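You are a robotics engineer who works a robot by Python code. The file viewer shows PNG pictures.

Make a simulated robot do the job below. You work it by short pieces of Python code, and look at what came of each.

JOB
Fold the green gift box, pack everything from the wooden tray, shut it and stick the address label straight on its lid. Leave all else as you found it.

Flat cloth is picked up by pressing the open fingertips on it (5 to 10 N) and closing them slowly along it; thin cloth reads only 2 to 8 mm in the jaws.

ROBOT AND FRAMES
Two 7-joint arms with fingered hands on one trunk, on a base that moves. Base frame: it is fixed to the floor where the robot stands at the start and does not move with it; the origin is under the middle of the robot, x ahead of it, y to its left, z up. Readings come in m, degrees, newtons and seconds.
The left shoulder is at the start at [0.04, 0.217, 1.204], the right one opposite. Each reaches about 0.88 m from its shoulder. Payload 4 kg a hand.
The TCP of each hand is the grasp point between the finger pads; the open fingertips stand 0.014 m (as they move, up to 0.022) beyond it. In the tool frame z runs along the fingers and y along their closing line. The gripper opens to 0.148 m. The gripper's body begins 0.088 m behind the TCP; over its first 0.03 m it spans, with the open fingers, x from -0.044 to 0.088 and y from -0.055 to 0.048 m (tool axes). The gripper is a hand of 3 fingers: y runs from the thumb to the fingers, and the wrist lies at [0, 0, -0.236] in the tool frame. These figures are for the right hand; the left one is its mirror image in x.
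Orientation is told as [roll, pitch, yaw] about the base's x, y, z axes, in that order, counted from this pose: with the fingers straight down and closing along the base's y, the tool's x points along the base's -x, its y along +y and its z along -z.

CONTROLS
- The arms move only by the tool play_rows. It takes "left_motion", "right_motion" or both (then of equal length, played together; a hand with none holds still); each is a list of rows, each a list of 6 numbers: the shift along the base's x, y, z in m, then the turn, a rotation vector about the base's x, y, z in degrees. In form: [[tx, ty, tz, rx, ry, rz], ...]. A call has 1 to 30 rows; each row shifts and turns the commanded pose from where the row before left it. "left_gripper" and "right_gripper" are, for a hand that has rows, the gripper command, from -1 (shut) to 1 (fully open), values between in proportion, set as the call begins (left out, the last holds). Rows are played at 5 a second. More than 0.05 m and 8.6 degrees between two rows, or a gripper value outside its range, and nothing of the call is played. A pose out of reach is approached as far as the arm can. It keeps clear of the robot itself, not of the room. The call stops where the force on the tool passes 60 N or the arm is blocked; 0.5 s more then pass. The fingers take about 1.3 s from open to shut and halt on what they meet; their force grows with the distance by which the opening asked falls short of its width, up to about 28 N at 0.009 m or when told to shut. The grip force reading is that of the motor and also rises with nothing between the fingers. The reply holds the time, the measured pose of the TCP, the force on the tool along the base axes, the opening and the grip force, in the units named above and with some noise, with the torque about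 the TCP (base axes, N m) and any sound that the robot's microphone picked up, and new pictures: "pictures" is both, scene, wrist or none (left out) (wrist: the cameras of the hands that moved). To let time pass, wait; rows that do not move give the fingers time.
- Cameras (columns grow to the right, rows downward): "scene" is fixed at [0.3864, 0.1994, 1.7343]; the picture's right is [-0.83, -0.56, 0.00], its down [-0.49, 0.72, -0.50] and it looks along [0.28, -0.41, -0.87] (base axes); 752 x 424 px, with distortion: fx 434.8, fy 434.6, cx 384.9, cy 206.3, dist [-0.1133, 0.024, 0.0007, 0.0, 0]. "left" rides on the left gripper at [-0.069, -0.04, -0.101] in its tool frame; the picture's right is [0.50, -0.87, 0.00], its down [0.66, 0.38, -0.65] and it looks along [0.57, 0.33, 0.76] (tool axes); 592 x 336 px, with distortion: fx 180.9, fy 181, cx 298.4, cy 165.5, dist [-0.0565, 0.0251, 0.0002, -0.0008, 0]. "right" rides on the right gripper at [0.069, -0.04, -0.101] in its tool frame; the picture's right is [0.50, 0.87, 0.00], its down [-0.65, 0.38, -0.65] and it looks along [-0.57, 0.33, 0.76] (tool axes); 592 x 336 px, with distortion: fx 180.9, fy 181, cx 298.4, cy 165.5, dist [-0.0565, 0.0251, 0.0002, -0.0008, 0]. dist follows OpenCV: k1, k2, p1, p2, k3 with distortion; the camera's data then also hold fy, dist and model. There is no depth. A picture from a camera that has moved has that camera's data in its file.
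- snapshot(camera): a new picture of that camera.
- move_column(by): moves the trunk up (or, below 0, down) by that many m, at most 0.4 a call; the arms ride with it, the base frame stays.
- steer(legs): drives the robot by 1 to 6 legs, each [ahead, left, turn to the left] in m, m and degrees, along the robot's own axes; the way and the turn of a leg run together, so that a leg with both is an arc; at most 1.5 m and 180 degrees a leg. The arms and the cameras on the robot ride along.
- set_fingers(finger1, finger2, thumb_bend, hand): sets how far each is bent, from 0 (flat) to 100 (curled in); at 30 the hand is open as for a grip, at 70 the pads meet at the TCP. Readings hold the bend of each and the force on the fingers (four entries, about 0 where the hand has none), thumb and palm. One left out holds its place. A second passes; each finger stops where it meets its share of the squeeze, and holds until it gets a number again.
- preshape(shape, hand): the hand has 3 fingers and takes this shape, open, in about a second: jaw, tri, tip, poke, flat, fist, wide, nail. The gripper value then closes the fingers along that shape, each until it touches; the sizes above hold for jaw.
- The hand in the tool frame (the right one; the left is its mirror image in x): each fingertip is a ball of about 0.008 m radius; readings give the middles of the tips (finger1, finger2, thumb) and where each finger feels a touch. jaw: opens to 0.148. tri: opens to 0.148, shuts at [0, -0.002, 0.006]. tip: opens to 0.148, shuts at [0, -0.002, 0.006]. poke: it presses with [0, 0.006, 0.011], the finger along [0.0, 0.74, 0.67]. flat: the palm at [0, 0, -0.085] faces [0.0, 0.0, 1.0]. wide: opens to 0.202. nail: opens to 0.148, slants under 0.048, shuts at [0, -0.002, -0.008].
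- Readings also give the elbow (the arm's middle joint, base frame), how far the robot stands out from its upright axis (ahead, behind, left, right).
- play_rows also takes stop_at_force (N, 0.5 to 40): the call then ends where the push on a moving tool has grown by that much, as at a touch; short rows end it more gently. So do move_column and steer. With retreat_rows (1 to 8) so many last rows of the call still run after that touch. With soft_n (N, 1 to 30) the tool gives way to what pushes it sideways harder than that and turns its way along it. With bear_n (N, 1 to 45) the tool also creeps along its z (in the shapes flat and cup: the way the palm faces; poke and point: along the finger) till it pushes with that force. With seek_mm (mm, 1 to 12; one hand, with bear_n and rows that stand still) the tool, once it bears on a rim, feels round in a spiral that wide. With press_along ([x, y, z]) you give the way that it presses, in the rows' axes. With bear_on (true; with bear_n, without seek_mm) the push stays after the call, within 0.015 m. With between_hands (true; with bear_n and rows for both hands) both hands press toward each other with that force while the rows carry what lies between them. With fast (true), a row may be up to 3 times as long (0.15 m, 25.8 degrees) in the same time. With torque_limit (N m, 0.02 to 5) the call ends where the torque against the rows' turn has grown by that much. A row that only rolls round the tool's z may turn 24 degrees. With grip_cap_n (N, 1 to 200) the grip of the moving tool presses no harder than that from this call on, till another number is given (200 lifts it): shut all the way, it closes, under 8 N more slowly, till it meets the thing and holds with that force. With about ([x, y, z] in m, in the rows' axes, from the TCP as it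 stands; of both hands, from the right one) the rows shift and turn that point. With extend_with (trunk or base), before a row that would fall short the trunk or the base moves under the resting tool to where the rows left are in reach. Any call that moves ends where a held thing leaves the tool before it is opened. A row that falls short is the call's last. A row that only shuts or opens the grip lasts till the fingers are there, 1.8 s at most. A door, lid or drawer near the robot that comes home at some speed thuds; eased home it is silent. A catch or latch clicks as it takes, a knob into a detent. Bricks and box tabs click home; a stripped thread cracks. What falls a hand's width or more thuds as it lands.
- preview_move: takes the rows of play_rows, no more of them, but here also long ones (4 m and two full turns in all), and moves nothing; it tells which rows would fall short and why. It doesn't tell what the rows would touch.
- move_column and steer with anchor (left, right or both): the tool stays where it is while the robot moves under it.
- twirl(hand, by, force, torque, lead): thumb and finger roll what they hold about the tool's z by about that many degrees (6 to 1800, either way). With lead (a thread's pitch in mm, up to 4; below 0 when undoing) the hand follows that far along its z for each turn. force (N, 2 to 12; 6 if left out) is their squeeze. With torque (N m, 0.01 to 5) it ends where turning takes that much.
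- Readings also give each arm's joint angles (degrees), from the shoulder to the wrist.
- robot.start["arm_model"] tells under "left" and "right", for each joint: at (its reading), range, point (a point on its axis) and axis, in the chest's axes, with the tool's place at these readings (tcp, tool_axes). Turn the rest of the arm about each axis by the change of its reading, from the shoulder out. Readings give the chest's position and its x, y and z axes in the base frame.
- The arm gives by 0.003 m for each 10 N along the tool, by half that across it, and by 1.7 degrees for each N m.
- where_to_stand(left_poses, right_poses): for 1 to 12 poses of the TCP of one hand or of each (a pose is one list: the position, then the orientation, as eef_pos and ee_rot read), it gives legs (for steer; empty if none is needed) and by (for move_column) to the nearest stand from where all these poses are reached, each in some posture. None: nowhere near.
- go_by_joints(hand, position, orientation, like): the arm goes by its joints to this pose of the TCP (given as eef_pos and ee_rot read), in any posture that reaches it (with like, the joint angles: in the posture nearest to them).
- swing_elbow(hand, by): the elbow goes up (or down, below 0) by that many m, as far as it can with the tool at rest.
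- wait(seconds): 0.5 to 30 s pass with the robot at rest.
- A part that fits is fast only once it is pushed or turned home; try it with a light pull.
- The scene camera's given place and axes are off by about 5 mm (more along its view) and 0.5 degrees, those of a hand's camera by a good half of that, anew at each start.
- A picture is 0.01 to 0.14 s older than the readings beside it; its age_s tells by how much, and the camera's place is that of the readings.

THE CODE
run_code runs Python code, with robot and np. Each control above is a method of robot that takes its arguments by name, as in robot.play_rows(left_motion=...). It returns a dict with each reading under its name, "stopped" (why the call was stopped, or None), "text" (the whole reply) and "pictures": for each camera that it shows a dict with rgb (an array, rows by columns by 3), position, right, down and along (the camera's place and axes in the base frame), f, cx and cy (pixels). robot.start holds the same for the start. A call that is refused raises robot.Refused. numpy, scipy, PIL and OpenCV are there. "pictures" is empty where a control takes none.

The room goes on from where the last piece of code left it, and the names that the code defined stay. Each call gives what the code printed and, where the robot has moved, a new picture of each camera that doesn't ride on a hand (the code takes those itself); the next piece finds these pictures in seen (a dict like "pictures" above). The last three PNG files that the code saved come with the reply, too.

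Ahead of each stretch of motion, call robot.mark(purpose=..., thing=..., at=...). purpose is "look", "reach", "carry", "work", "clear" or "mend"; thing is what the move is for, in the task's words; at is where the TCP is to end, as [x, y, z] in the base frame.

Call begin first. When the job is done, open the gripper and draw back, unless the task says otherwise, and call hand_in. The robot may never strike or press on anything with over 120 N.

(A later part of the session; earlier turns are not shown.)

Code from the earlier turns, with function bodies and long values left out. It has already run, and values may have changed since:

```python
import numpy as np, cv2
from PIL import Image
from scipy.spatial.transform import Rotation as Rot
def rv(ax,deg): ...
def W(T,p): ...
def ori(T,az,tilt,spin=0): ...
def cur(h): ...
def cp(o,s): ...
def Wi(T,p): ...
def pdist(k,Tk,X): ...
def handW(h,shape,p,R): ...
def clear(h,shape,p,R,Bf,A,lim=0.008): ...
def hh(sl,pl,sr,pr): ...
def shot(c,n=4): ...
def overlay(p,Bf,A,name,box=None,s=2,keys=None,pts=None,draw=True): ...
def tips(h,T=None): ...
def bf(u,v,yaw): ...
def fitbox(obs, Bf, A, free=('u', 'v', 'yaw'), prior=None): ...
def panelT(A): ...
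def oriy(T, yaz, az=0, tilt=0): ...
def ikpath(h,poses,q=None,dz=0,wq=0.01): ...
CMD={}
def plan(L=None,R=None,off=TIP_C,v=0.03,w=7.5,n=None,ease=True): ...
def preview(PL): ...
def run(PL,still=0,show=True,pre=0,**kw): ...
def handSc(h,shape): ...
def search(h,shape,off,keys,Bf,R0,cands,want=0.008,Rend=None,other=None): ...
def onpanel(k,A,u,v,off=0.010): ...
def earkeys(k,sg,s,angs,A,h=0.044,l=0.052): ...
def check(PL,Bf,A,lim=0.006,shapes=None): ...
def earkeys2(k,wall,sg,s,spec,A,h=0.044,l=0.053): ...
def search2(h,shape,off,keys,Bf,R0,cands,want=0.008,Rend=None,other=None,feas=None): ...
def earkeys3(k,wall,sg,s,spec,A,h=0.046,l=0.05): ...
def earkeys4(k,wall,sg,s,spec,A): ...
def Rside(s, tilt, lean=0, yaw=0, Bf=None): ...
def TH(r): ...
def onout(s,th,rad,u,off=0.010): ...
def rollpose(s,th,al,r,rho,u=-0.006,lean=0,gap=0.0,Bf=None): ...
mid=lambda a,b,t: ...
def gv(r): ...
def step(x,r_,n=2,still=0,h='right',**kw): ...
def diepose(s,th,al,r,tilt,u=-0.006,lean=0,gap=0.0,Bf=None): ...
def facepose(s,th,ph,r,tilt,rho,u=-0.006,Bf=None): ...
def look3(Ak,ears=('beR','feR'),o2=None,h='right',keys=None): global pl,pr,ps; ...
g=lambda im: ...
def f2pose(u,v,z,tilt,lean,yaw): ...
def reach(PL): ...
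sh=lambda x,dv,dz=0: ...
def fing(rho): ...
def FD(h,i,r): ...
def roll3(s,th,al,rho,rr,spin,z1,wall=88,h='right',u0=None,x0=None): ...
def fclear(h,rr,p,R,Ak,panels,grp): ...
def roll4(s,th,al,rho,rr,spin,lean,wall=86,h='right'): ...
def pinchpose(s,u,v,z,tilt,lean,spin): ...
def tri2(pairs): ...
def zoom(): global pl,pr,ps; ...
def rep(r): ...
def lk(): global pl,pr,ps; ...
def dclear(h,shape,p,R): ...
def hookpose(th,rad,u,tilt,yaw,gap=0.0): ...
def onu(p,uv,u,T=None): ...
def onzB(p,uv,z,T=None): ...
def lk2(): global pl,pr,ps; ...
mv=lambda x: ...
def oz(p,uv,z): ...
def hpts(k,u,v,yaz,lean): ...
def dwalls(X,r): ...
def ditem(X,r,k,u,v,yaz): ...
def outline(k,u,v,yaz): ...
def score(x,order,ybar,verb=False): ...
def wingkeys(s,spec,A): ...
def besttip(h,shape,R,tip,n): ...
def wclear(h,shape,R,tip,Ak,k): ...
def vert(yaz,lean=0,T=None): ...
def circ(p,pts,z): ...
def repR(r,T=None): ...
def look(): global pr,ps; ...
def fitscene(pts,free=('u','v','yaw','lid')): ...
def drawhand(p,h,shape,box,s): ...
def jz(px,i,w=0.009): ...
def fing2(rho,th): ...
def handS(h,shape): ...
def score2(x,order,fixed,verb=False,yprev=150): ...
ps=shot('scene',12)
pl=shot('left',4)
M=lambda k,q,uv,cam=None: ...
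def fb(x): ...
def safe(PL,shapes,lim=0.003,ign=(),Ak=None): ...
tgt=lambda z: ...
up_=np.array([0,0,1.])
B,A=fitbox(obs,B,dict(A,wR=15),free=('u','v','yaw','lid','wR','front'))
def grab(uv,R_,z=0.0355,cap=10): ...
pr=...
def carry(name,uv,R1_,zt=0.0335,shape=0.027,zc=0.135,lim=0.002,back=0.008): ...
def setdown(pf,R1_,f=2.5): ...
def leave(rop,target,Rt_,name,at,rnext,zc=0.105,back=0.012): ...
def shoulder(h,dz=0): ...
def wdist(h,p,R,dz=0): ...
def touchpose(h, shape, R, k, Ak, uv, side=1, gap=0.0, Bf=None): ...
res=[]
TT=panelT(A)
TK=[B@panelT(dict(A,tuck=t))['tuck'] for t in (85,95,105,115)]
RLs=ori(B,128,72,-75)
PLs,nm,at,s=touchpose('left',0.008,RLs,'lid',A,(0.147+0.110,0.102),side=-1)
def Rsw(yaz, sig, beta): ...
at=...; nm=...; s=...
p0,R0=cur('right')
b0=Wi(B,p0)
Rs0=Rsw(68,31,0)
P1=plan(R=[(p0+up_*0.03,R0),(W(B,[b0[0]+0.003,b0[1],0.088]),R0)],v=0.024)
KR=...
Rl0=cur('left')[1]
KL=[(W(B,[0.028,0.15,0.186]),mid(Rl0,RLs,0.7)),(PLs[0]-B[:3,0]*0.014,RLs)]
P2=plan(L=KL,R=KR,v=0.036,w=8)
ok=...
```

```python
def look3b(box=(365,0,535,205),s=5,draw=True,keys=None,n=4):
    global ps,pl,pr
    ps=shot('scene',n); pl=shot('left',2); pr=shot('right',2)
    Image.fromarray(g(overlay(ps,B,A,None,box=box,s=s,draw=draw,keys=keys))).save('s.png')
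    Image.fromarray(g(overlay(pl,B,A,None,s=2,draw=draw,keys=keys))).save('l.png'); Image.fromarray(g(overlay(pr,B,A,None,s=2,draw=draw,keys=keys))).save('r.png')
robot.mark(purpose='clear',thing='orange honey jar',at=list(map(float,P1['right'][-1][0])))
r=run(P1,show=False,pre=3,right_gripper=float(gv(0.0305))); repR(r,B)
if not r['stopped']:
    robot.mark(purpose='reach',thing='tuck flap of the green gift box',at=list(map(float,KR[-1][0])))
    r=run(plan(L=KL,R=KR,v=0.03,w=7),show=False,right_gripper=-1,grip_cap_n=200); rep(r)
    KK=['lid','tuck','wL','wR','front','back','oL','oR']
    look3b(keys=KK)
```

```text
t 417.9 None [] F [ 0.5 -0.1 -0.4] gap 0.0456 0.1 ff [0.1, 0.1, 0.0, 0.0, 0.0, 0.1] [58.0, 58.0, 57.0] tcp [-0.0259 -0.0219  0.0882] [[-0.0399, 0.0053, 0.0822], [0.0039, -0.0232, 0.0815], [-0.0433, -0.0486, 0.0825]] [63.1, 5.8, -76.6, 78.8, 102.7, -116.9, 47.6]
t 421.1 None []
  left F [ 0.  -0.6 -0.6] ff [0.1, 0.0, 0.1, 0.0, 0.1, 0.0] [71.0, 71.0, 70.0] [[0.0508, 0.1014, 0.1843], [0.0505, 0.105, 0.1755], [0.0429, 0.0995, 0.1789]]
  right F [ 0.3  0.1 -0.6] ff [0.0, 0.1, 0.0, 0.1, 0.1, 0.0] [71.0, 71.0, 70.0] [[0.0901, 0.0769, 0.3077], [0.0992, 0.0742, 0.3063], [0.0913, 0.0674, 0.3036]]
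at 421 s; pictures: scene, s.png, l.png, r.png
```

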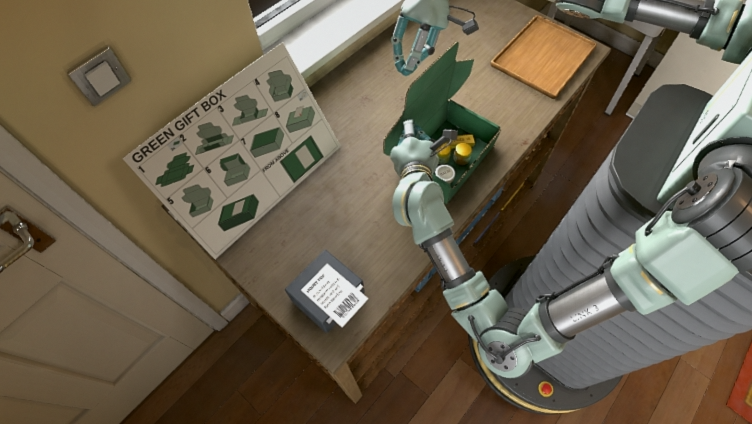

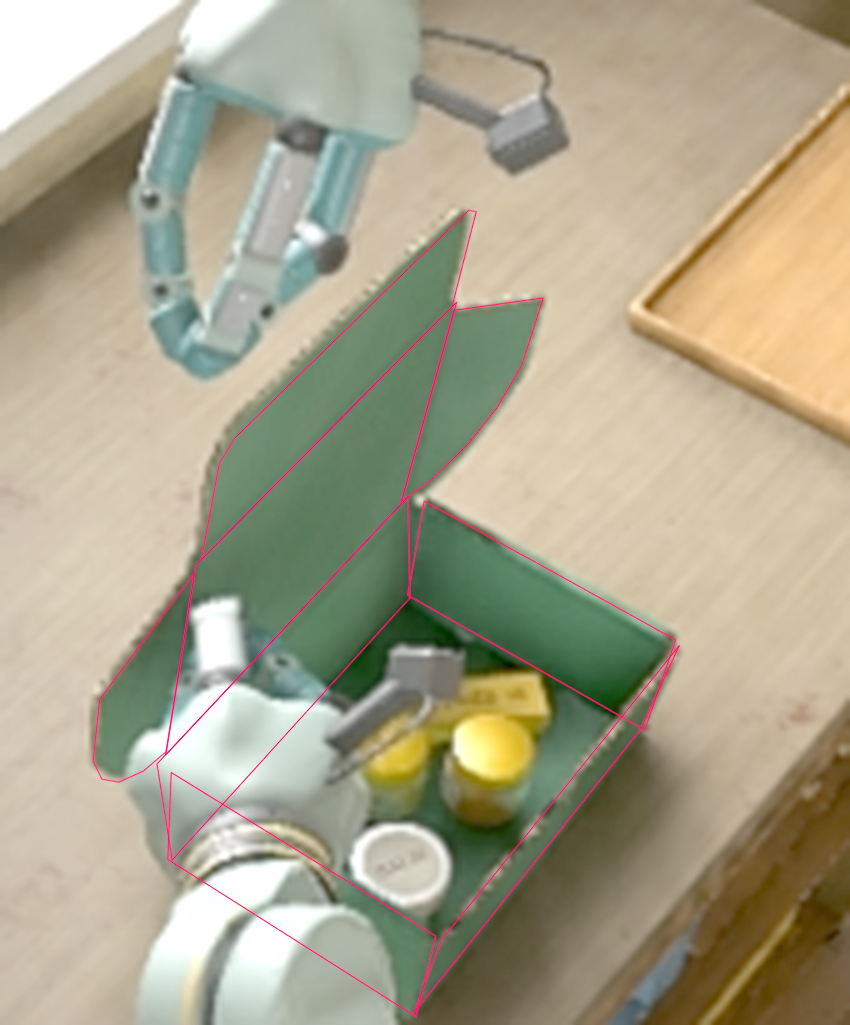

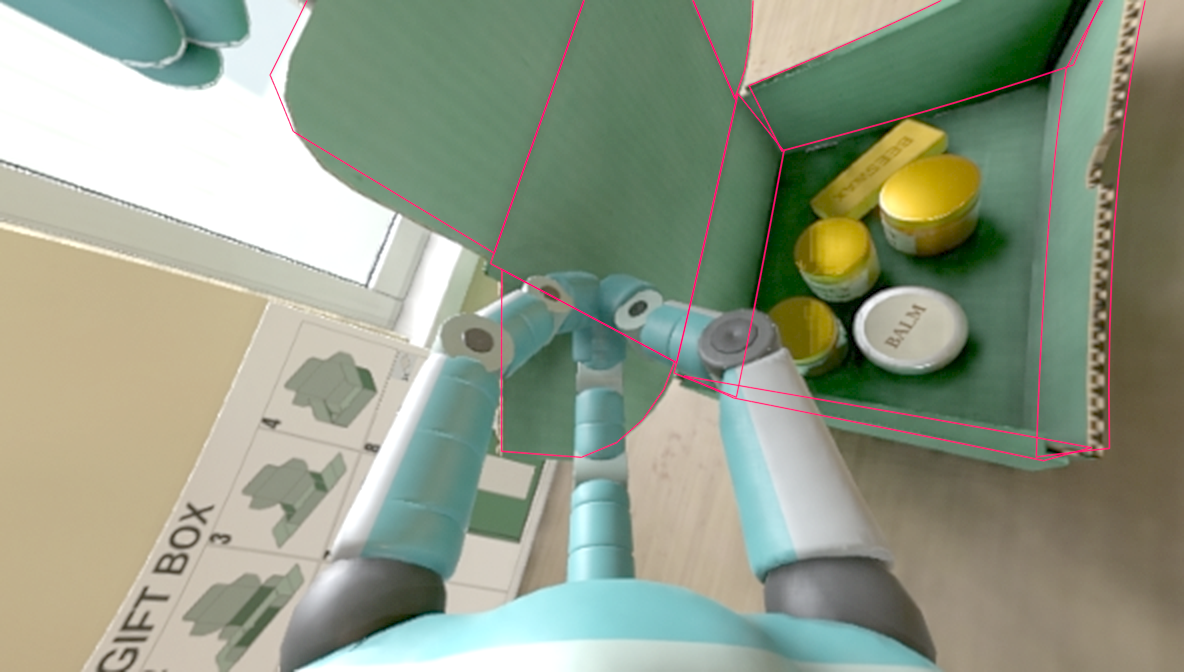

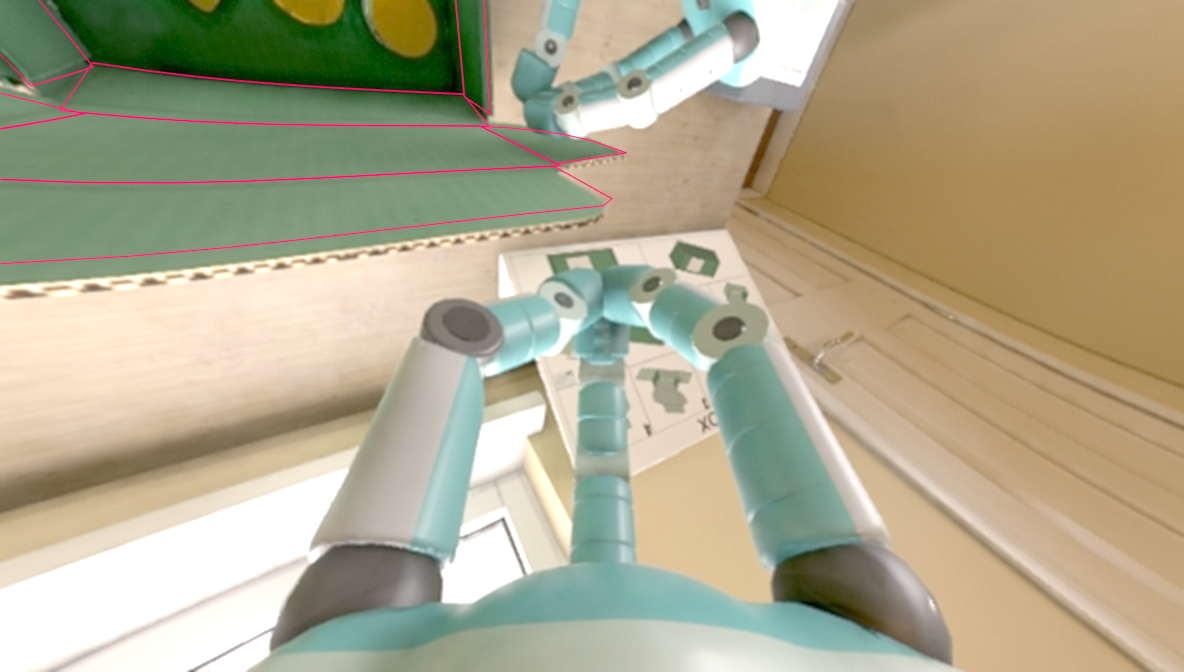

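```python
def zm(p,box,s,name,draw=False,keys=None):
    Image.fromarray(g(overlay(p,B,A,None,box=box,s=s,draw=draw,keys=keys))).save(name)
zm(pr,(0,0,330,170),3.6,'a.png'); zm(pl,(120,0,420,250),4,'b.png'); zm(pl,(330,0,592,250),4,'c.png')
```

```text
at 421 s; pictures: a.png, b.png, c.png
```

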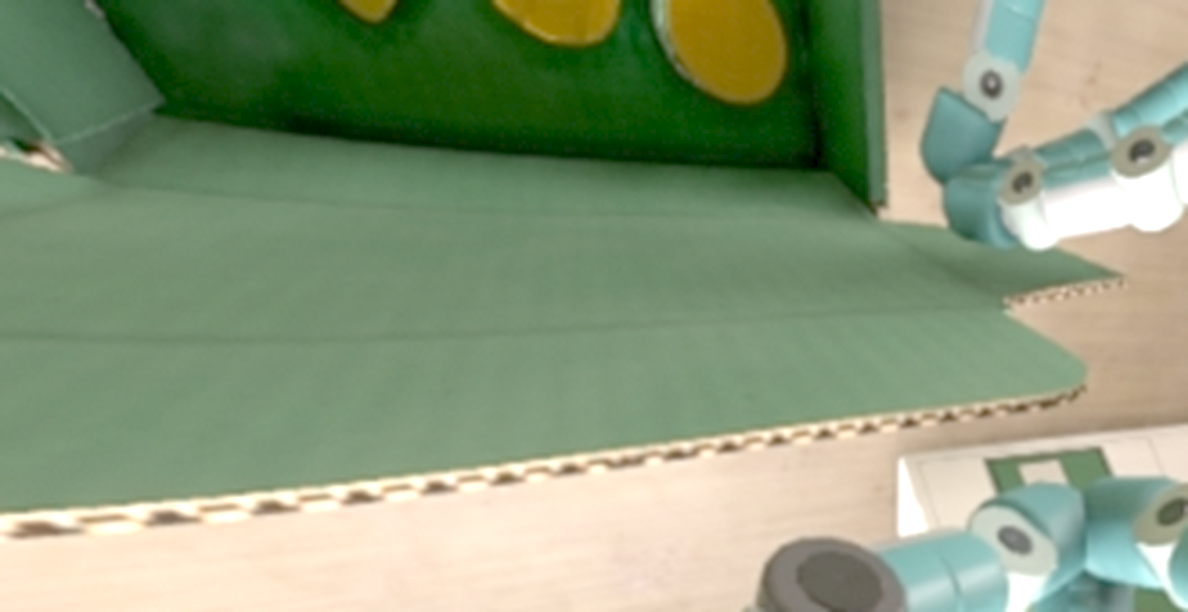

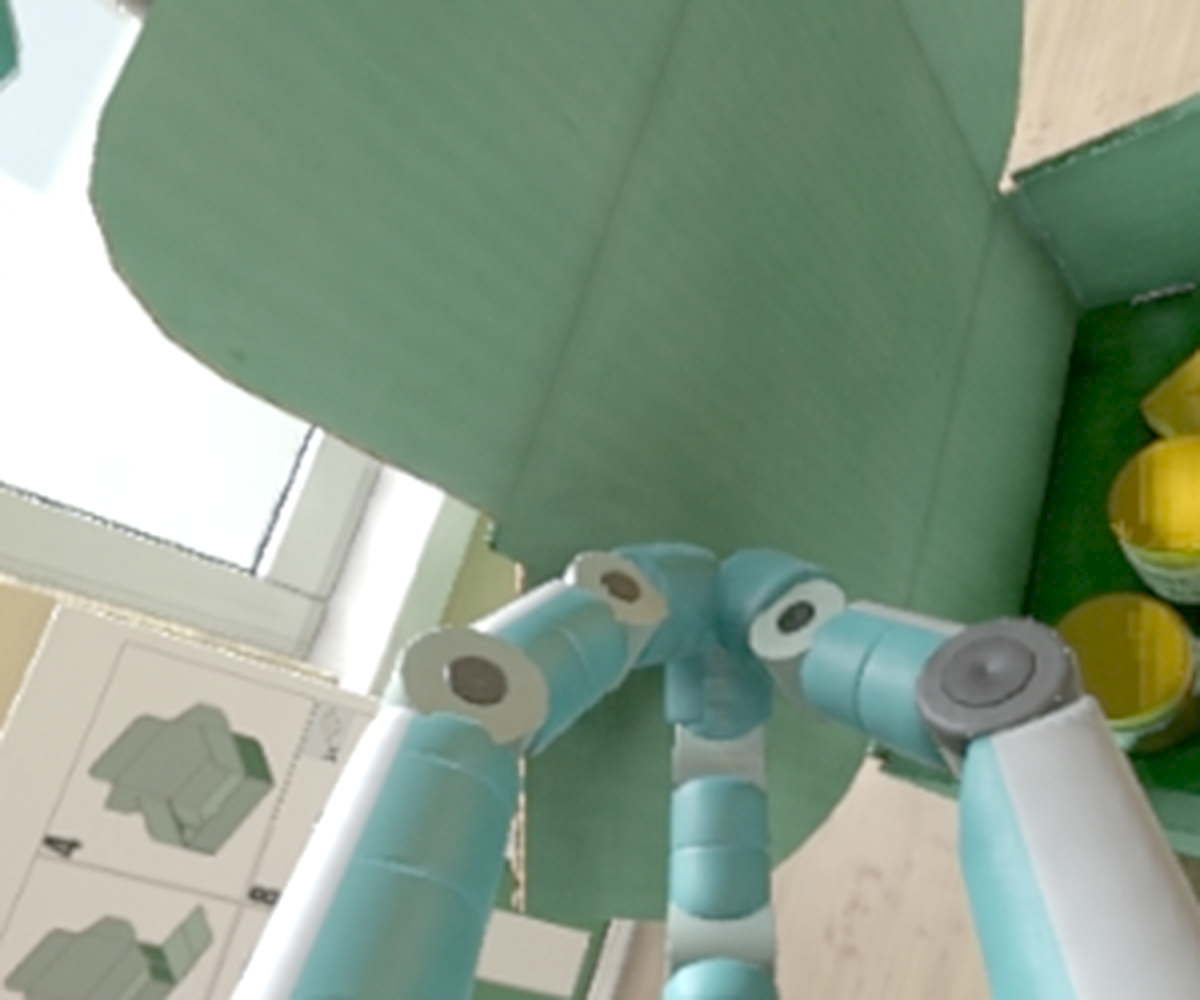

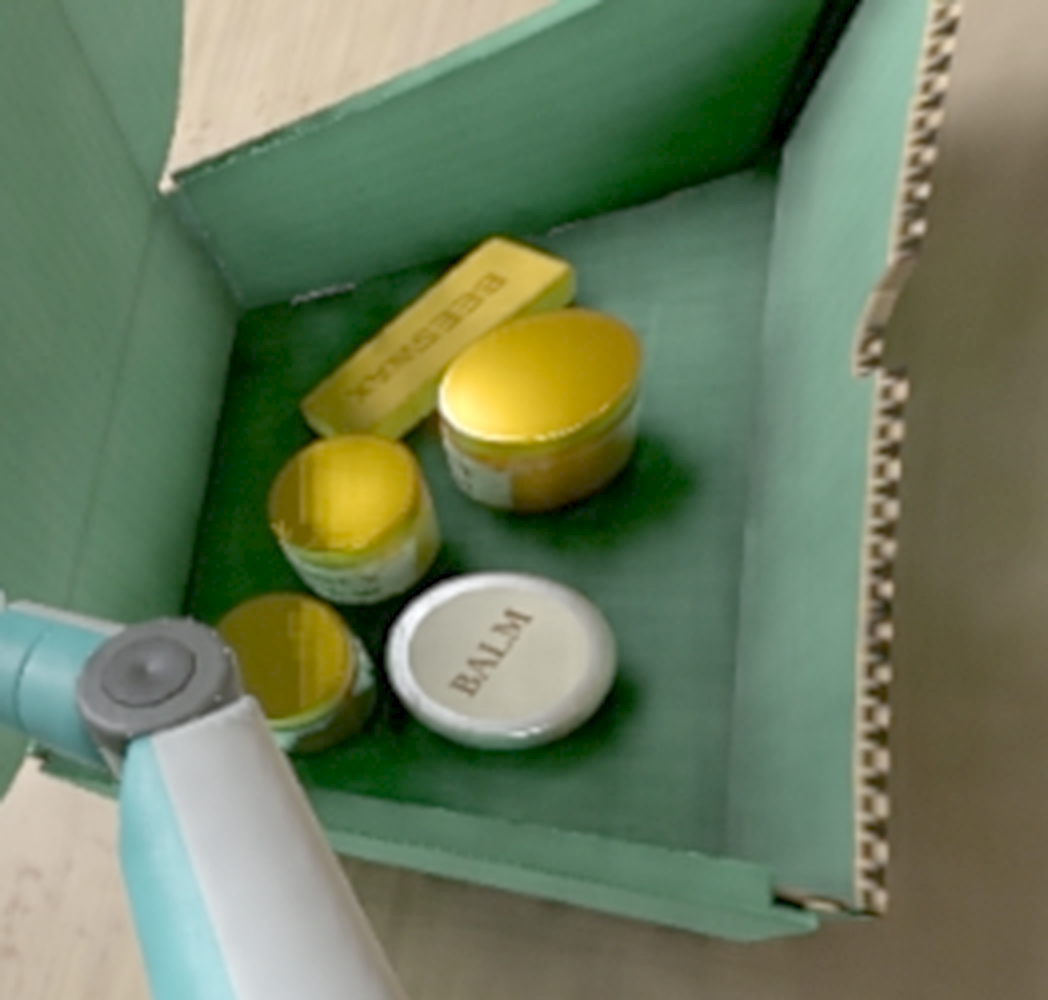

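```python
ca=cp((0,0),3.6); cb=cp((120,0),4); cc=cp((330,0),4)
E=lambda p,px,k,u,:(p,px,k,(u,-0.1),(u,0.1))
obs=[E(pr,ca(*q),'tuck',0.357) for q in [(100,518),(500,475),(900,422)]]+[E(pr,ca(*q),'lid',0.291) for q in [(100,339),(500,334),(900,313)]]+[E(pr,ca(*q),'lid',0.147) for q in [(200,191),(550,211)]]+[E(pr,ca(*q),'back',0.075) for q in [(300,132),(700,164)]]
obs+=[E(pl,cb(*q),'tuck',0.357) for q in [(140,15),(115,80)]]+[E(pl,cb(*q),'lid',0.291) for q in [(672,40),(596,255),(520,480)]]+[E(pl,cb(*q),'lid',0.147) for q in [(985,260),(925,535)]]+[E(pl,cb(*q),'back',0.075) for q in [(1070,350),(1035,570)]]
obs+=[E(pl,cc(*q),'front',-0.147) for q in [(938,60),(915,220),(888,450),(870,850)]]+[E(pl,cc(*q),'front',-0.075) for q in [(775,200),(738,700)]]
obs+=[(pl,cc(*q),'base',(-0.07,-0.1045),(0.07,-0.1045)) for q in [(260,305),(620,212),(740,176)]]
obs+=[(pr,ca(*q),'base',(-0.07,0.1045),(0.07,0.1045)) for q in [(808,30),(815,150)]]
obs+=[(pr,ca(1120,280),'wL',(0.262,0.165)),(pr,ca(1005,303),'lid',(0.288,0.1))]
B2,A2=fitbox(obs,B,A,free=('u','v','yaw','back','lid','tuck','front','wL'))
print([Wi(B2,W(B,onzB(pl,cc(*q),0.015))).round(4) for q in [(497,237),(570,266),(303,403)]])
for q,z in [((540,375),0.042),((345,492),0.042),((500,660),0.016)]: print(Wi(B2,W(B,onzB(pl,cc(*q),z))).round(3))
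```

```text
{'u': (0.143, 0.0006), 'v': (0.0879, 0.0006), 'yaw': (2.7, 0.2), 'back': (85.5, 0.8), 'lid': (7.5, 1.0), 'tuck': (-1.9, 0.9), 'front': (85.8, 0.7), 'wL': (-0.9, 1.3)} res [-0.2 -0.1  0.1  0.5  0.5  0.8 -0.5 -0.8 -1.2 -1.2 -1.3 -1.7 -1.  -1.2
 -1.8  0.4 -0.1  0.9 -1.1  0.1 -0.2 -0.   0.1  2.   1.  -0.3 -1.3 -1.2
  0.8  2.2 -1.9  0.8  1.8 -0.9]
[array([-0.0144, -0.0926,  0.015 ]), array([-0.0329, -0.0738,  0.015 ]), array([ 0.0365, -0.0407,  0.015 ])]
[-0.031 -0.018  0.042]
[0.011 0.012 0.042]
[-0.028  0.055  0.016]
at 421 s; pictures: none, as the robot has not moved
```

```python
B,A=B2,A2; A['wL']=0
RLs=ori(B,128,72,-75); PLs,nm,at,s=touchpose('left',0.008,RLs,'lid',A,(0.147+0.110,0.102),side=-1,gap=-0.0); print(nm,at,s,Wi(B,PLs[0]))
PLs=(PLs[0]-B[:3,0]*0.001,RLs)
def tkey(tau,beta,b,sig=31,gap=0):
    Ak=dict(A,tuck=tau,lid=A['lid']+min(1.0,max(tau,0)/20)); P_,nm,at,s=touchpose('right',0.008,Rsw(68,sig,beta),'tuck',Ak,(0.291+b,0.074),gap=gap)
    print('  ',tau,nm,at,Wi(B,P_[0]).round(3),round(wdist('right',*P_),3),hh(0.008,PLs,0.008,P_),[c for c in clear('right',0.008,*P_,B,Ak,0.01) if c[1]!='tuck']); return P_
K0=tkey(-2,0,0.055,gap=0.005)
KS=[tkey(*x) for x in [(0,0,0.055),(15,1,0.054),(30,2,0.053),(45,4,0.051),(60,6,0.05)]]
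KS2=[tkey(*x) for x in [(75,8,0.0485),(90,10,0.047),(102,12,0.046),(113,13,0.045)]]
CMD.clear(); Pa=plan(L=[PLs],R=[(K0[0]+up_*0.022+B[:3,0]*0.001,K0[1]),K0],v=0.012)
ok=safe(Pa,{'left':0.008,'right':0.008},0.003,ign=[('lid',''),('wL','')]); print(ok)
if ok:
    robot.mark(purpose='reach',thing='tuck flap of the green gift box',at=list(map(float,K0[0])))
    r=run(Pa,show=False); rep(r)
    if not r['stopped']:
        robot.mark(purpose='work',thing='tuck flap of the green gift box',at=list(map(float,KS2[-1][0])))
        r=run(plan(R=KS,v=0.008),show=False); rep(r); A['tuck']=60
        look3b(keys=KK,n=2)
```

```text
f1tip [0.264 0.101] 0.0125 [0.05812403 0.10649666 0.18283828]
   -2 th2 [0.368 0.021] [0.099 0.071 0.276] 0.615 (61, 'f12', 'f1tip') []
   0 th2 [0.363 0.037] [0.088 0.071 0.277] 0.604 (56, 'f12', 'f1tip') []
   15 f13 [0.359 0.08 ] [0.067 0.071 0.276] 0.582 (49, 'f12', 'f1tip') []
   30 thtip [0.342 0.068] [0.051 0.071 0.272] 0.564 (46, 'f12', 'f1tip') []
   45 thtip [0.341 0.068] [0.04  0.071 0.264] 0.547 (43, 'f12', 'f1tip') []
   60 thtip [0.342 0.068] [0.03  0.071 0.255] 0.531 (41, 'f12', 'f2tip') []
   75 thtip [0.341 0.068] [0.024 0.071 0.243] 0.52 (38, 'f12', 'f2tip') []
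   90 thtip [0.341 0.068] [0.021 0.071 0.23 ] 0.512 (35, 'cam', 'f12') []
   102 thtip [0.34  0.068] [0.021 0.071 0.22 ] 0.507 (29, 'th2', 'f1tip') []
   113 thtip [0.34  0.068] [0.023 0.071 0.211] 0.507 (23, 'th2', 'f1tip') []
True
t 423.2 None []
  left F [-0.   0.6 -0.5] ff [0.0, 0.1, 0.1, 0.0, 0.0, 0.0] [71.0, 71.0, 70.0] [[0.0652, 0.1003, 0.1855], [0.0649, 0.1039, 0.1767], [0.0588, 0.0974, 0.1808]]
  right F [-0.4  0.3 -0.2] ff [0.0, 0.0, 0.0, 0.1, 0.1, 0.0] [71.0, 71.0, 70.0] [[0.0936, 0.0773, 0.2754], [0.1027, 0.0745, 0.2742], [0.0948, 0.0677, 0.2713]]
t 425.8 None []
  left F [-4.1  0.5 -4.6] ff [0.0, 0.0, 0.0, 0.0, 0.0, 0.0] [71.0, 71.0, 70.0] [[0.0625, 0.1007, 0.1837], [0.0623, 0.1043, 0.1749], [0.0549, 0.0979, 0.1784]]
  right F [ 4.1 -0.6  2. ] ff [0.0, 0.0, 0.0, 0.0, 0.0, 0.0] [71.0, 71.0, 71.0] [[0.0274, 0.0771, 0.2534], [0.0366, 0.0743, 0.253], [0.0303, 0.0682, 0.2501]]
at 426 s; pictures: scene, s.png, l.png, r.png
```

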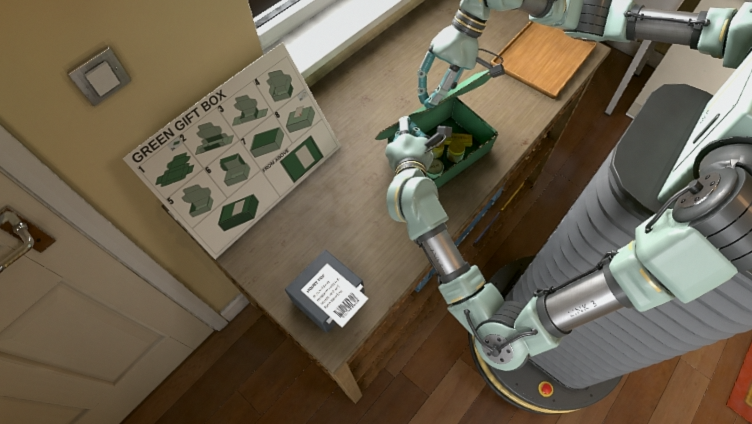

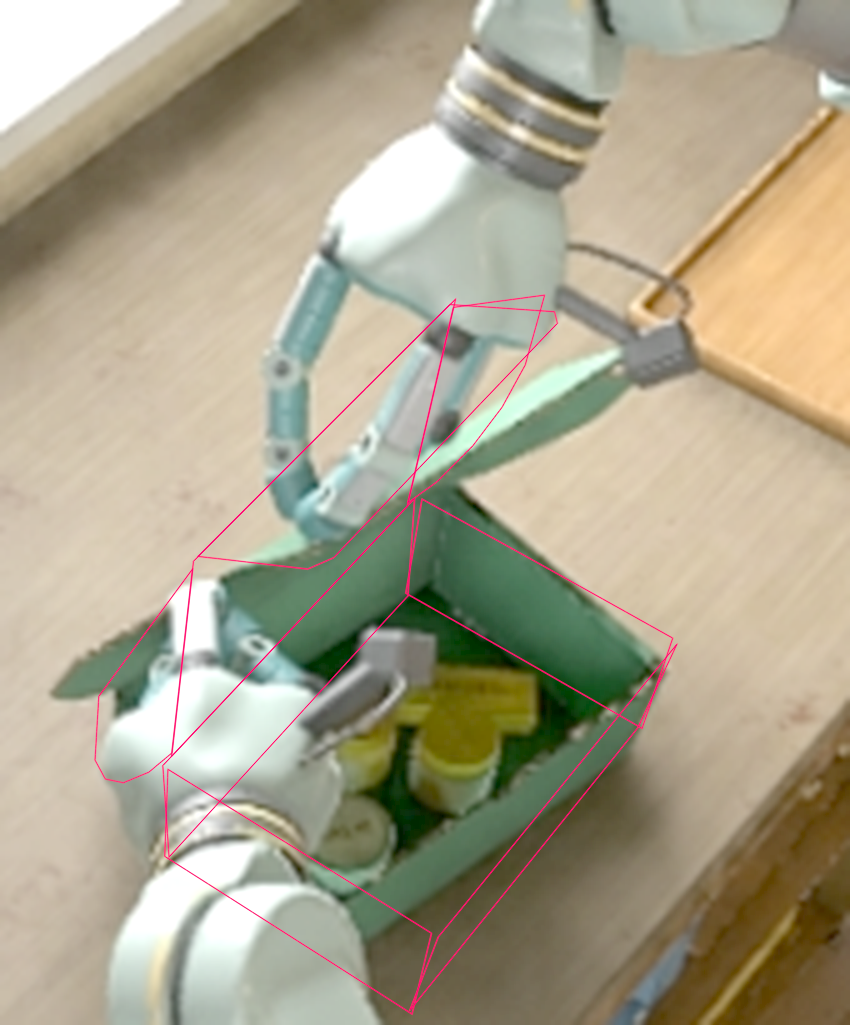

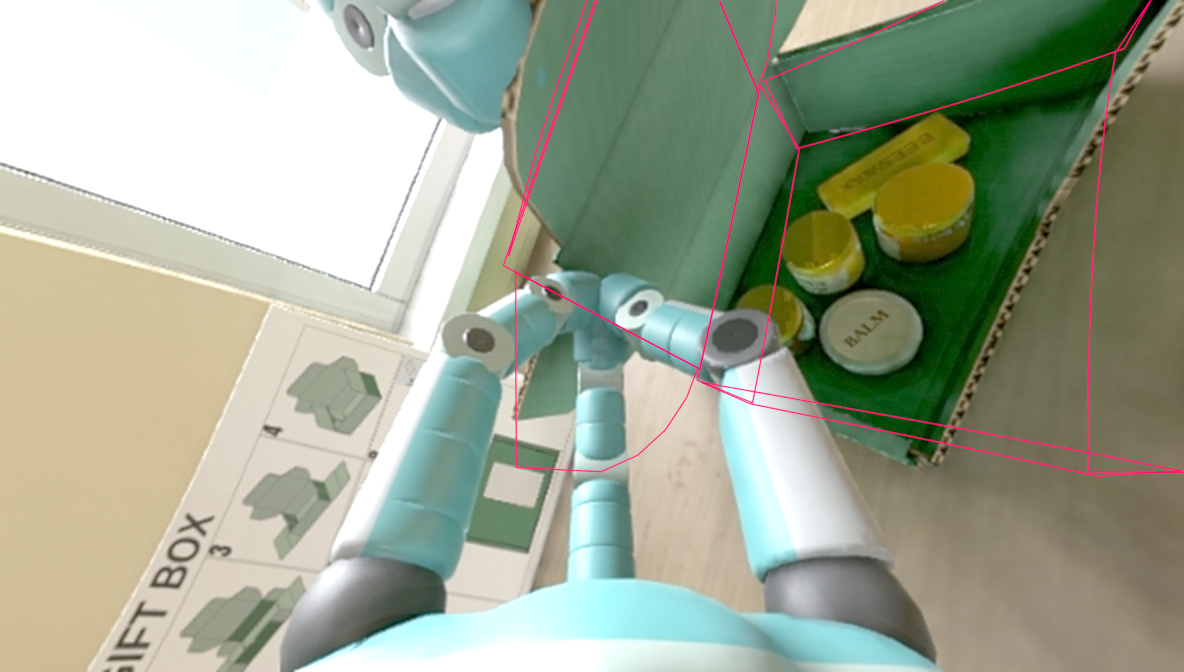

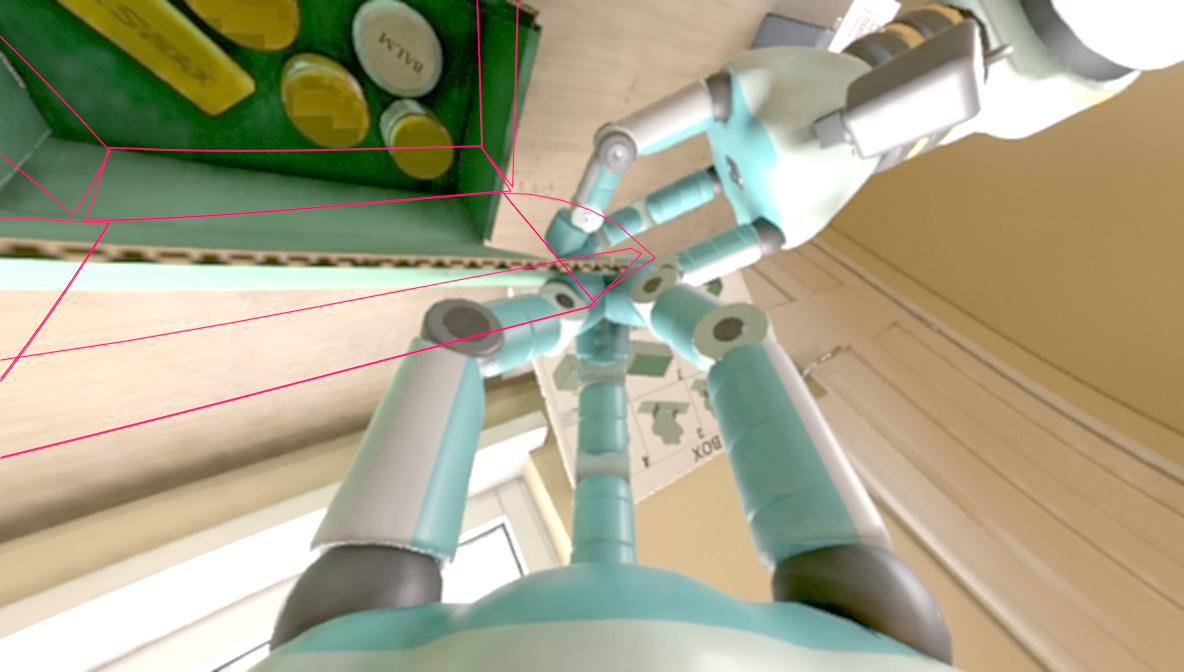

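```python
ps=shot('scene',6)
zm(ps,(365,60,525,205),6.5,'a.png'); zm(pr,(0,0,340,170),3.5,'b.png'); zm(pl,(230,0,592,250),3.3,'c.png')
```

```text
at 426 s; pictures: a.png, b.png, c.png
```

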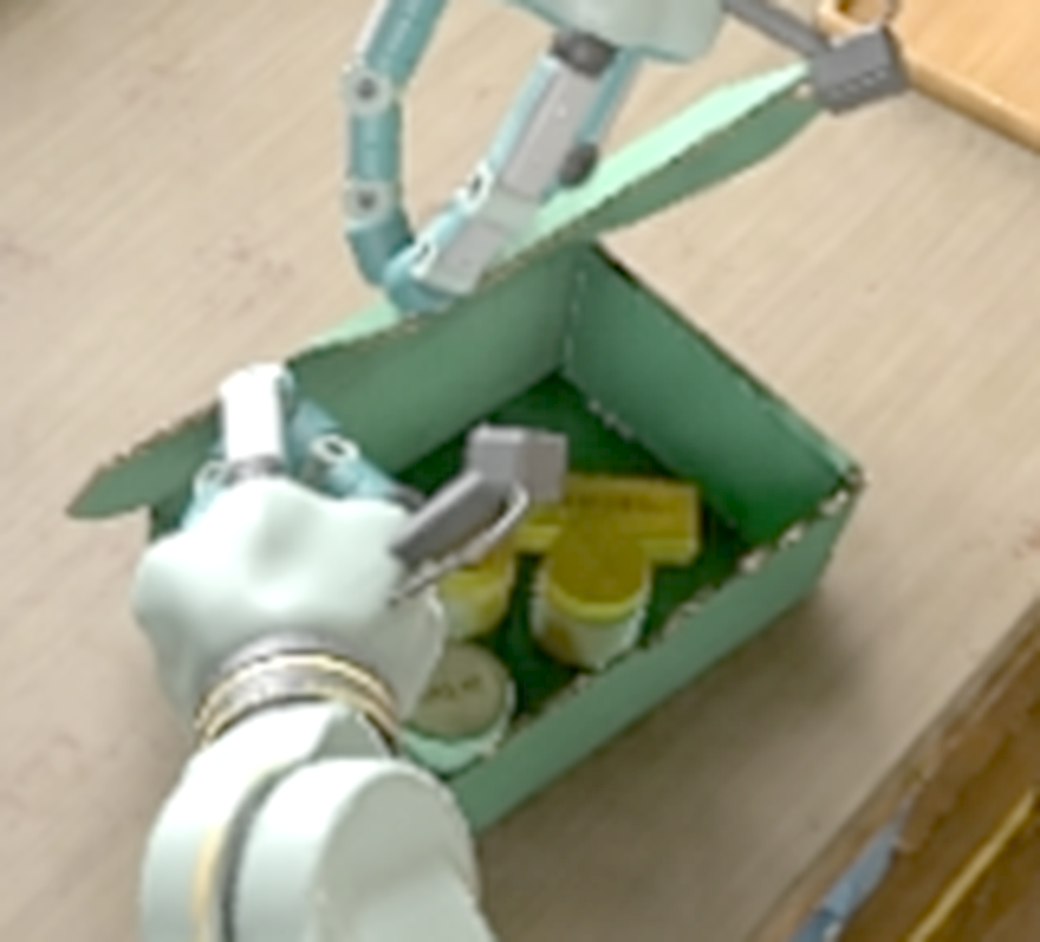

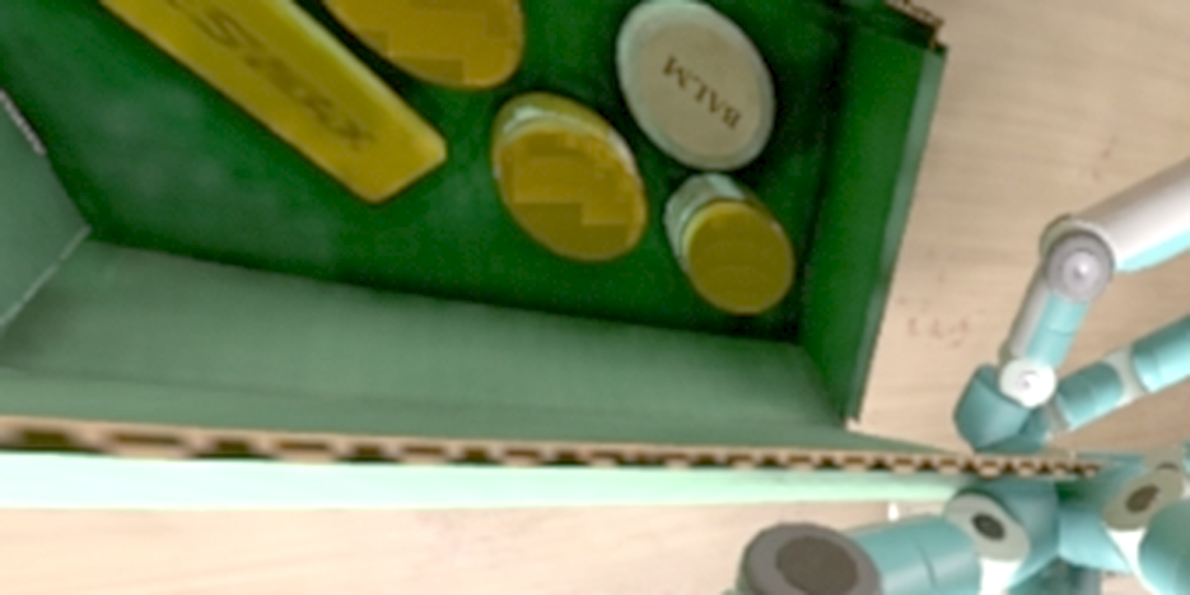

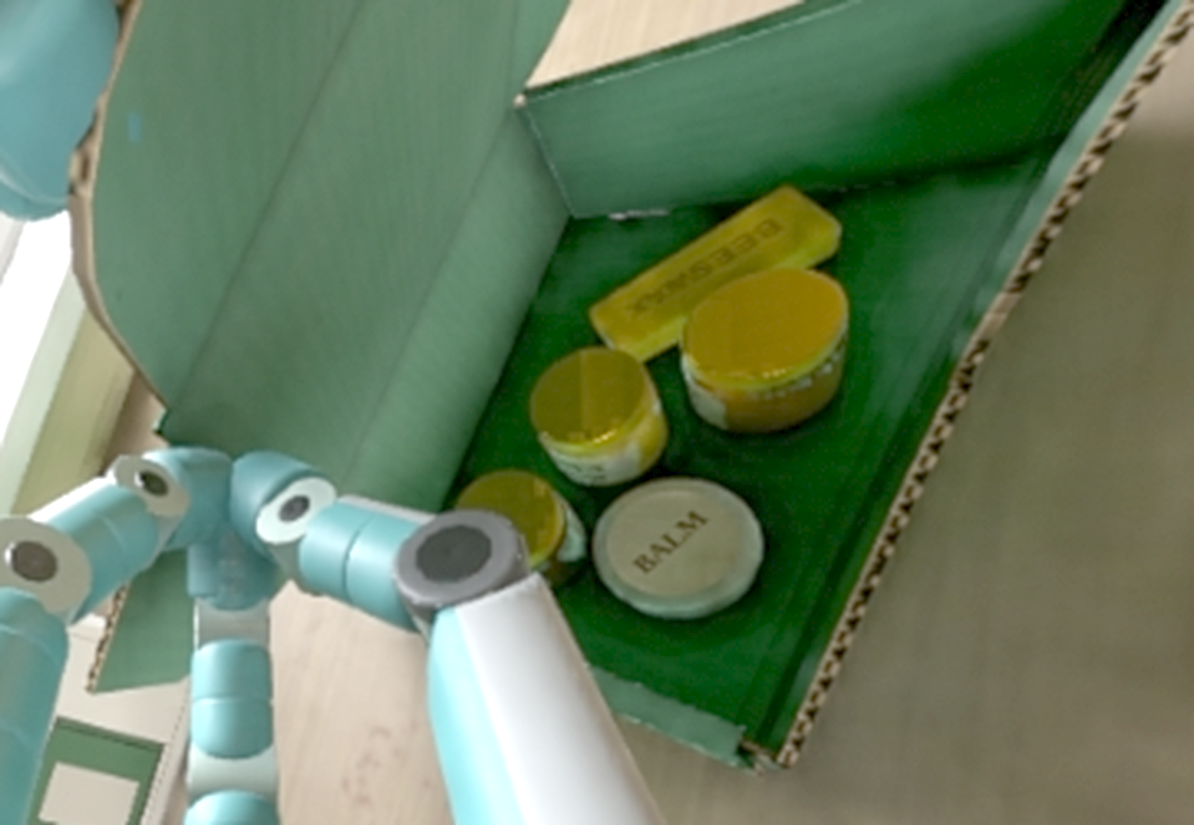

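```python
ca=cp((365,60),6.5); cb=cp((0,0),3.5); cc=cp((230,0),3.3)
B_old,A_old=B.copy(),dict(A)
obs=[E(pr,cb(*q),'tuck',0.357) for q in [(100,437),(500,452),(900,463)]]+[E(pr,cb(*q),'lid',0.291) for q in [(100,505),(500,505),(850,500)]]+[E(pr,cb(*q),'lid',0.147) for q in [(200,385),(600,410)]]+[E(pr,cb(*q),'back',0.075) for q in [(300,274),(700,331)]]
obs+=[E(pl,cc(*q),'tuck',0.357) for q in [(122,30),(98,110)]]+[E(pl,cc(*q),'lid',0.291) for q in [(335,25),(262,220),(190,375)]]+[E(pl,cc(*q),'lid',0.147) for q in [(490,165),(380,400)]]+[E(pl,cc(*q),'back',0.075) for q in [(550,260),(460,470)]]
obs+=[E(pl,cc(*q),'front',-0.147) for q in [(1150,65),(1035,260),(925,460),(810,725)]]
obs+=[(pl,cc(570,218),'base',(0.073,-0.1045)),(pr,cb(90,237),'base',(0.073,-0.1045)),(pr,cb(800,343),'base',(0.073,0.1045)),(pl,cc(785,765),'front',(-0.147,0.1087)),(ps,ca(862,483),'front',(-0.147,-0.1087)),(ps,ca(560,372),'base',(0.073,-0.1045)),(pl,cc(160,430),'lid',(0.289,0.1)),(ps,ca(68,512),'wL',(0.262,0.165)),(pl,cc(92,690),'wL',(0.262,0.165))]
obs+=[E(ps,ca(*q),'base',-0.076) for q in [(500,818),(790,610)]]
B2,A2=fitbox(obs,bf(0.17,0.09,-15),dict(A,tuck=20,lid=20),free=('u','v','z','yaw','pitch','roll','back','lid','tuck','front','wL'))
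for h in ('left','right'): print(clear(h,0.008,*cur(h),B2,A2,0.004), tips(h,B2))
```

```text
{'u': (0.165, 0.0006), 'v': (0.0873, 0.0006), 'z': (-0.0003, 0.0012), 'yaw': (-11.2, 0.2), 'pitch': (-0.1, 0.9), 'roll': (-1.3, 0.2), 'back': (85.8, 1.1), 'lid': (28.1, 1.0), 'tuck': (18.5, 0.7), 'front': (84.4, 1.1), 'wL': (-4.3, 1.0)} res [-0.6 -0.5  0.2 -0.3  0.2  0.9 -0.2 -0.5 -0.1  0.2  1.1  0.2  0.8 -1.7
 -1.2 -1.   1.   1.1  0.5  1.3  0.2  0.4 -1.1  0.6  0.1 -0.7  1.   1.7
 -1.  -0.4 -0.3 -0.3  0.6 -1.2 -0.1 -0.4  2.6  1.2 -8.7  0.   2.5 -0.2
 -0.6]
[(2, 'lid', 'f13'), (2, 'lid', 'f1tip'), (2, 'wL', 'f13'), (2, 'wL', 'f1tip')] [[0.0153 0.105  0.1862]
 [0.0142 0.1087 0.1775]
 [0.0085 0.1005 0.1809]]
[(-1, 'tuck', 'thtip'), (0, 'tuck', 'f1tip'), (2, 'tuck', 'th3'), (3, 'tuck', 'f13')] [[-0.013   0.0721  0.2553]
 [-0.0034  0.0717  0.2549]
 [-0.008   0.0643  0.2519]]
at 426 s; pictures: none, as the robot has not moved
```

```python
B=bf(0.165,0.0873,-11.2); A=dict(A2,wL=0); Aload=dict(A)
PP=np.array([0,-0.003,0.006])
def pinch(k,Ak,uv,gam,lead,Bf=None):
    Bf=B if Bf is None else Bf; T=Bf@panelT(Ak)[k]; n=-T[:3,2]
    o,e={'tuck':(T[:3,0],T[:3,1]),'wL':(T[:3,1],T[:3,0]),'wR':(-T[:3,1],T[:3,0])}[k]
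    z=-(o*np.cos(np.radians(gam))+e*np.sin(np.radians(gam))); R_=np.c_[np.cross(n,z),n,z]
    R_=rv(np.cross(n,o),lead)@R_
    return W(T,[*uv,-0.001])-R_@PP,R_
Ar=dict(A,lid=14,tuck=8)
KT=[pinch('tuck',dict(Ar,tuck=t),(0.341,0),-35,l) for t,l in [(8,0),(25,0),(45,-4),(65,-10),(85,-17),(100,-23),(114,-28)]]
Rr0=cur('right')[1]; R1=KT[0][1]; print(np.degrees(Rot.from_matrix(R1@Rr0.T).magnitude()))
pre=KT[0][0]+up_*0.035-B[:3,0]*0.0
KR=[(W(B,[0.018,0.068,0.271]),Rr0),(W(B,[0.046,0.066,0.284]),mid(Rr0,R1,0.03)),(W(B,[0.060,0.052,0.312]),mid(Rr0,R1,0.25)),(W(B,[0.048,0.015,0.328]),mid(Rr0,R1,0.75)),(KT[0][0]-R1[:,2]*0.045+up_*0.008,R1)]
print(Wi(B,cur('right')[0]),Wi(B,KR[-1][0]))
for x in ikpath('right',KR+KT): print(x)
for x,t in zip(KT,[8,25,45,65,85,100,114]): print(t,Wi(B,x[0]).round(3),[c for c in clear('right',0.012,*x,B,dict(Ar,tuck=t),0.02) if c[1]!='tuck' or c[2][-1] not in 'p3'])
for gam in (15,25,35):
  for lead in (10,18,25):
    x=pinch('wL',Ar,(0.147+0.095,0.1018+0.05),gam,lead); xp=(x[0]+B[:3,1]*0.035,x[1]); print(gam,lead,round(wdist('left',*x),3),round(wdist('left',*xp),3),round(np.degrees(Rot.from_matrix(x[1]@cur('left')[1].T).magnitude())))
```

```text
74.58484175049203
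[-0.0087669   0.07151874  0.25627653] [ 0.02964957 -0.0292524   0.31000498]
([69, 4, -52, 75, 103, -105, 20], 0.0, 0, [0.18, 0.03, 0.47])
([72, 3, -52, 67, 104, -104, 16], 0.0, 0, [0.21, 0.02, 0.48])
([73, 6, -50, 71, 104, -102, 33], 0.0, 0, [0.2, -0.0, 0.51])
([71, 15, -53, 90, 98, -98, 80], 0.0, 0, [0.15, -0.04, 0.51])
([68, 23, -56, 104, 94, -97, 104], 0.0, 0, [0.1, -0.07, 0.49])
([65, 20, -59, 98, 87, -90, 99], 0.0, 0, [0.12, -0.05, 0.45])
([60, 21, -62, 112, 65, -90, 103], 0.0, 0, [0.06, -0.03, 0.42])
([53, 22, -67, 119, 42, -88, 103], 0.0, 0, [0.0, -0.02, 0.37])
([47, 22, -72, 120, 18, -83, 101], 0.0, 0, [-0.03, -0.02, 0.31])
([42, 22, -78, 116, -6, -75, 101], 0.0, 0, [-0.05, -0.01, 0.25])
([39, 22, -80, 110, -23, -69, 104], 0.0, 0, [-0.05, -0.01, 0.21])
([38, 21, -82, 102, -40, -65, 111], 0.0, 0, [-0.04, -0.01, 0.17])
8 [ 0.041 -0.003  0.267] [(9, 'tuck', 'f22'), (11, 'tuck', 'th2'), (13, 'tuck', 'f21'), (20, 'tuck', 'f12')]
25 [ 0.026 -0.003  0.261] [(9, 'tuck', 'f22'), (11, 'tuck', 'th2'), (13, 'tuck', 'f21'), (20, 'tuck', 'f12')]
45 [ 0.012 -0.003  0.248] [(9, 'tuck', 'f22'), (10, 'tuck', 'th2'), (14, 'tuck', 'f21')]
65 [ 0.003 -0.003  0.232] [(9, 'tuck', 'th2'), (10, 'tuck', 'f22'), (16, 'tuck', 'f21')]
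85 [ 0.001 -0.003  0.213] [(7, 'tuck', 'th2'), (10, 'tuck', 'f22'), (18, 'tuck', 'f21')]
100 [ 0.003 -0.003  0.2  ] [(6, 'tuck', 'th2'), (10, 'tuck', 'f22'), (20, 'tuck', 'f21')]
114 [ 0.008 -0.003  0.188] [(5, 'tuck', 'th2'), (9, 'tuck', 'f22')]
15 10 0.675 0.692 39
15 18 0.649 0.666 31
15 25 0.626 0.643 25
25 10 0.651 0.668 36
25 18 0.626 0.643 29
25 25 0.603 0.62 22
35 10 0.628 0.644 37
35 18 0.604 0.621 29
35 25 0.583 0.599 23
at 426 s; pictures: none, as the robot has not moved
```

```python
xw=pinch('wL',Ar,(0.147+0.095,0.1018+0.05),30,22); preL=(xw[0]-xw[1][:,2]*0.045,xw[1]); Rl0=cur('left')[1]
print(Wi(B,cur('left')[0]),Wi(B,preL[0]))
KL=[(W(B,[0.008,0.15,0.186]),mid(Rl0,xw[1],0.3)),(W(B,[0.02,0.182,0.19]),mid(Rl0,xw[1],0.75)),preL]
CMD.clear()
Pa=plan(R=KR[:2],v=0.012); CMD['right']=KR[1]; Pb=plan(L=KL,R=KR[2:],v=0.025,w=8); CMD.clear()
ok=True
for Ak in (dict(A,lid=11,tuck=4),dict(A,lid=18,tuck=10)):
    ok&=safe({'left':Pb['left'][1:],'right':Pb['right'][1:]},{'left':0.02,'right':0.02},0.003,Ak=Ak)
print(ok)
if ok:
    robot.mark(purpose='mend',thing='tuck flap of the green gift box',at=list(map(float,KR[-1][0])))
    r=run(Pa,show=False); rep(r)
    if not r['stopped']:
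        r=run(plan(L=KL,R=KR[2:],v=0.025,w=8),show=False,left_gripper=float(gv(0.024)),right_gripper=float(gv(0.024))); rep(r)
        A=dict(Ar); look3b(keys=KK,n=3)
```

```text
[0.00735645 0.11206794 0.18117653] [0.0452811  0.19387502 0.18820408]
HIT right 0 [(2, 'tuck', 'thtip')]
False
at 426 s; pictures: scene
```

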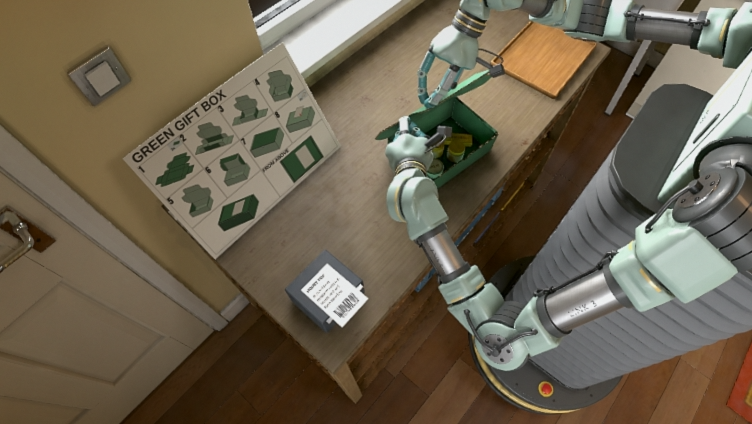

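```python
CMD.clear()
Ka=KR[:2]+[(W(B,[0.058,0.06,0.305]),mid(Rr0,R1,0.12))]
Pa=plan(R=Ka,v=0.014); CMD['right']=Ka[-1]; Pb=plan(L=KL,R=KR[3:],v=0.025,w=8); CMD.clear()
ok=True
for Ak in (dict(A,lid=11,tuck=4),dict(A,lid=18,tuck=10)):
    ok&=safe({'left':Pb['left'][1:],'right':Pb['right'][1:]},{'left':0.024,'right':0.024},0.003,Ak=Ak)
print(ok)
if ok:
    robot.mark(purpose='mend',thing='tuck flap of the green gift box',at=list(map(float,KR[-1][0])))
    r=run(Pa,show=False); rep(r)
    if not r['stopped']:
        r=run(plan(L=KL,R=KR[3:],v=0.025,w=8),show=False,left_gripper=float(gv(0.024)),right_gripper=float(gv(0.024))); rep(r)
        A=dict(Ar); look3b(keys=KK,n=3)
```

```text
True
t 428.0 None []
  left F [ 0.  -0.4 -0.2] ff [0.0, 0.0, 0.0, 0.0, 0.0, 0.0] [71.0, 71.0, 70.0] [[0.0167, 0.1108, 0.1853], [0.0157, 0.1142, 0.1765], [0.01, 0.1062, 0.18]]
  right F [-0.2 -0.5 -0.4] ff [0.1, 0.1, 0.0, 0.0, 0.0, 0.0] [71.0, 71.0, 71.0] [[0.0509, 0.0663, 0.2999], [0.0603, 0.0645, 0.2989], [0.0545, 0.0578, 0.2962]]
t 431.4 None []
  left F [0.2 0.4 0.8] ff [0.0, 0.1, 0.0, 0.1, 0.0, 0.0] [62.0, 62.0, 61.0] [[0.0594, 0.1831, 0.205], [0.058, 0.2019, 0.1698], [0.0263, 0.1795, 0.1814]]
  right F [-0.  -0.5  0.5] ff [0.1, 0.1, 0.0, 0.0, 0.0, 0.0] [61.0, 62.0, 61.0] [[0.0421, -0.0076, 0.3193], [0.0496, -0.0411, 0.2957], [0.0118, -0.0247, 0.2964]]
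at 431 s; pictures: scene, s.png, l.png, r.png
```

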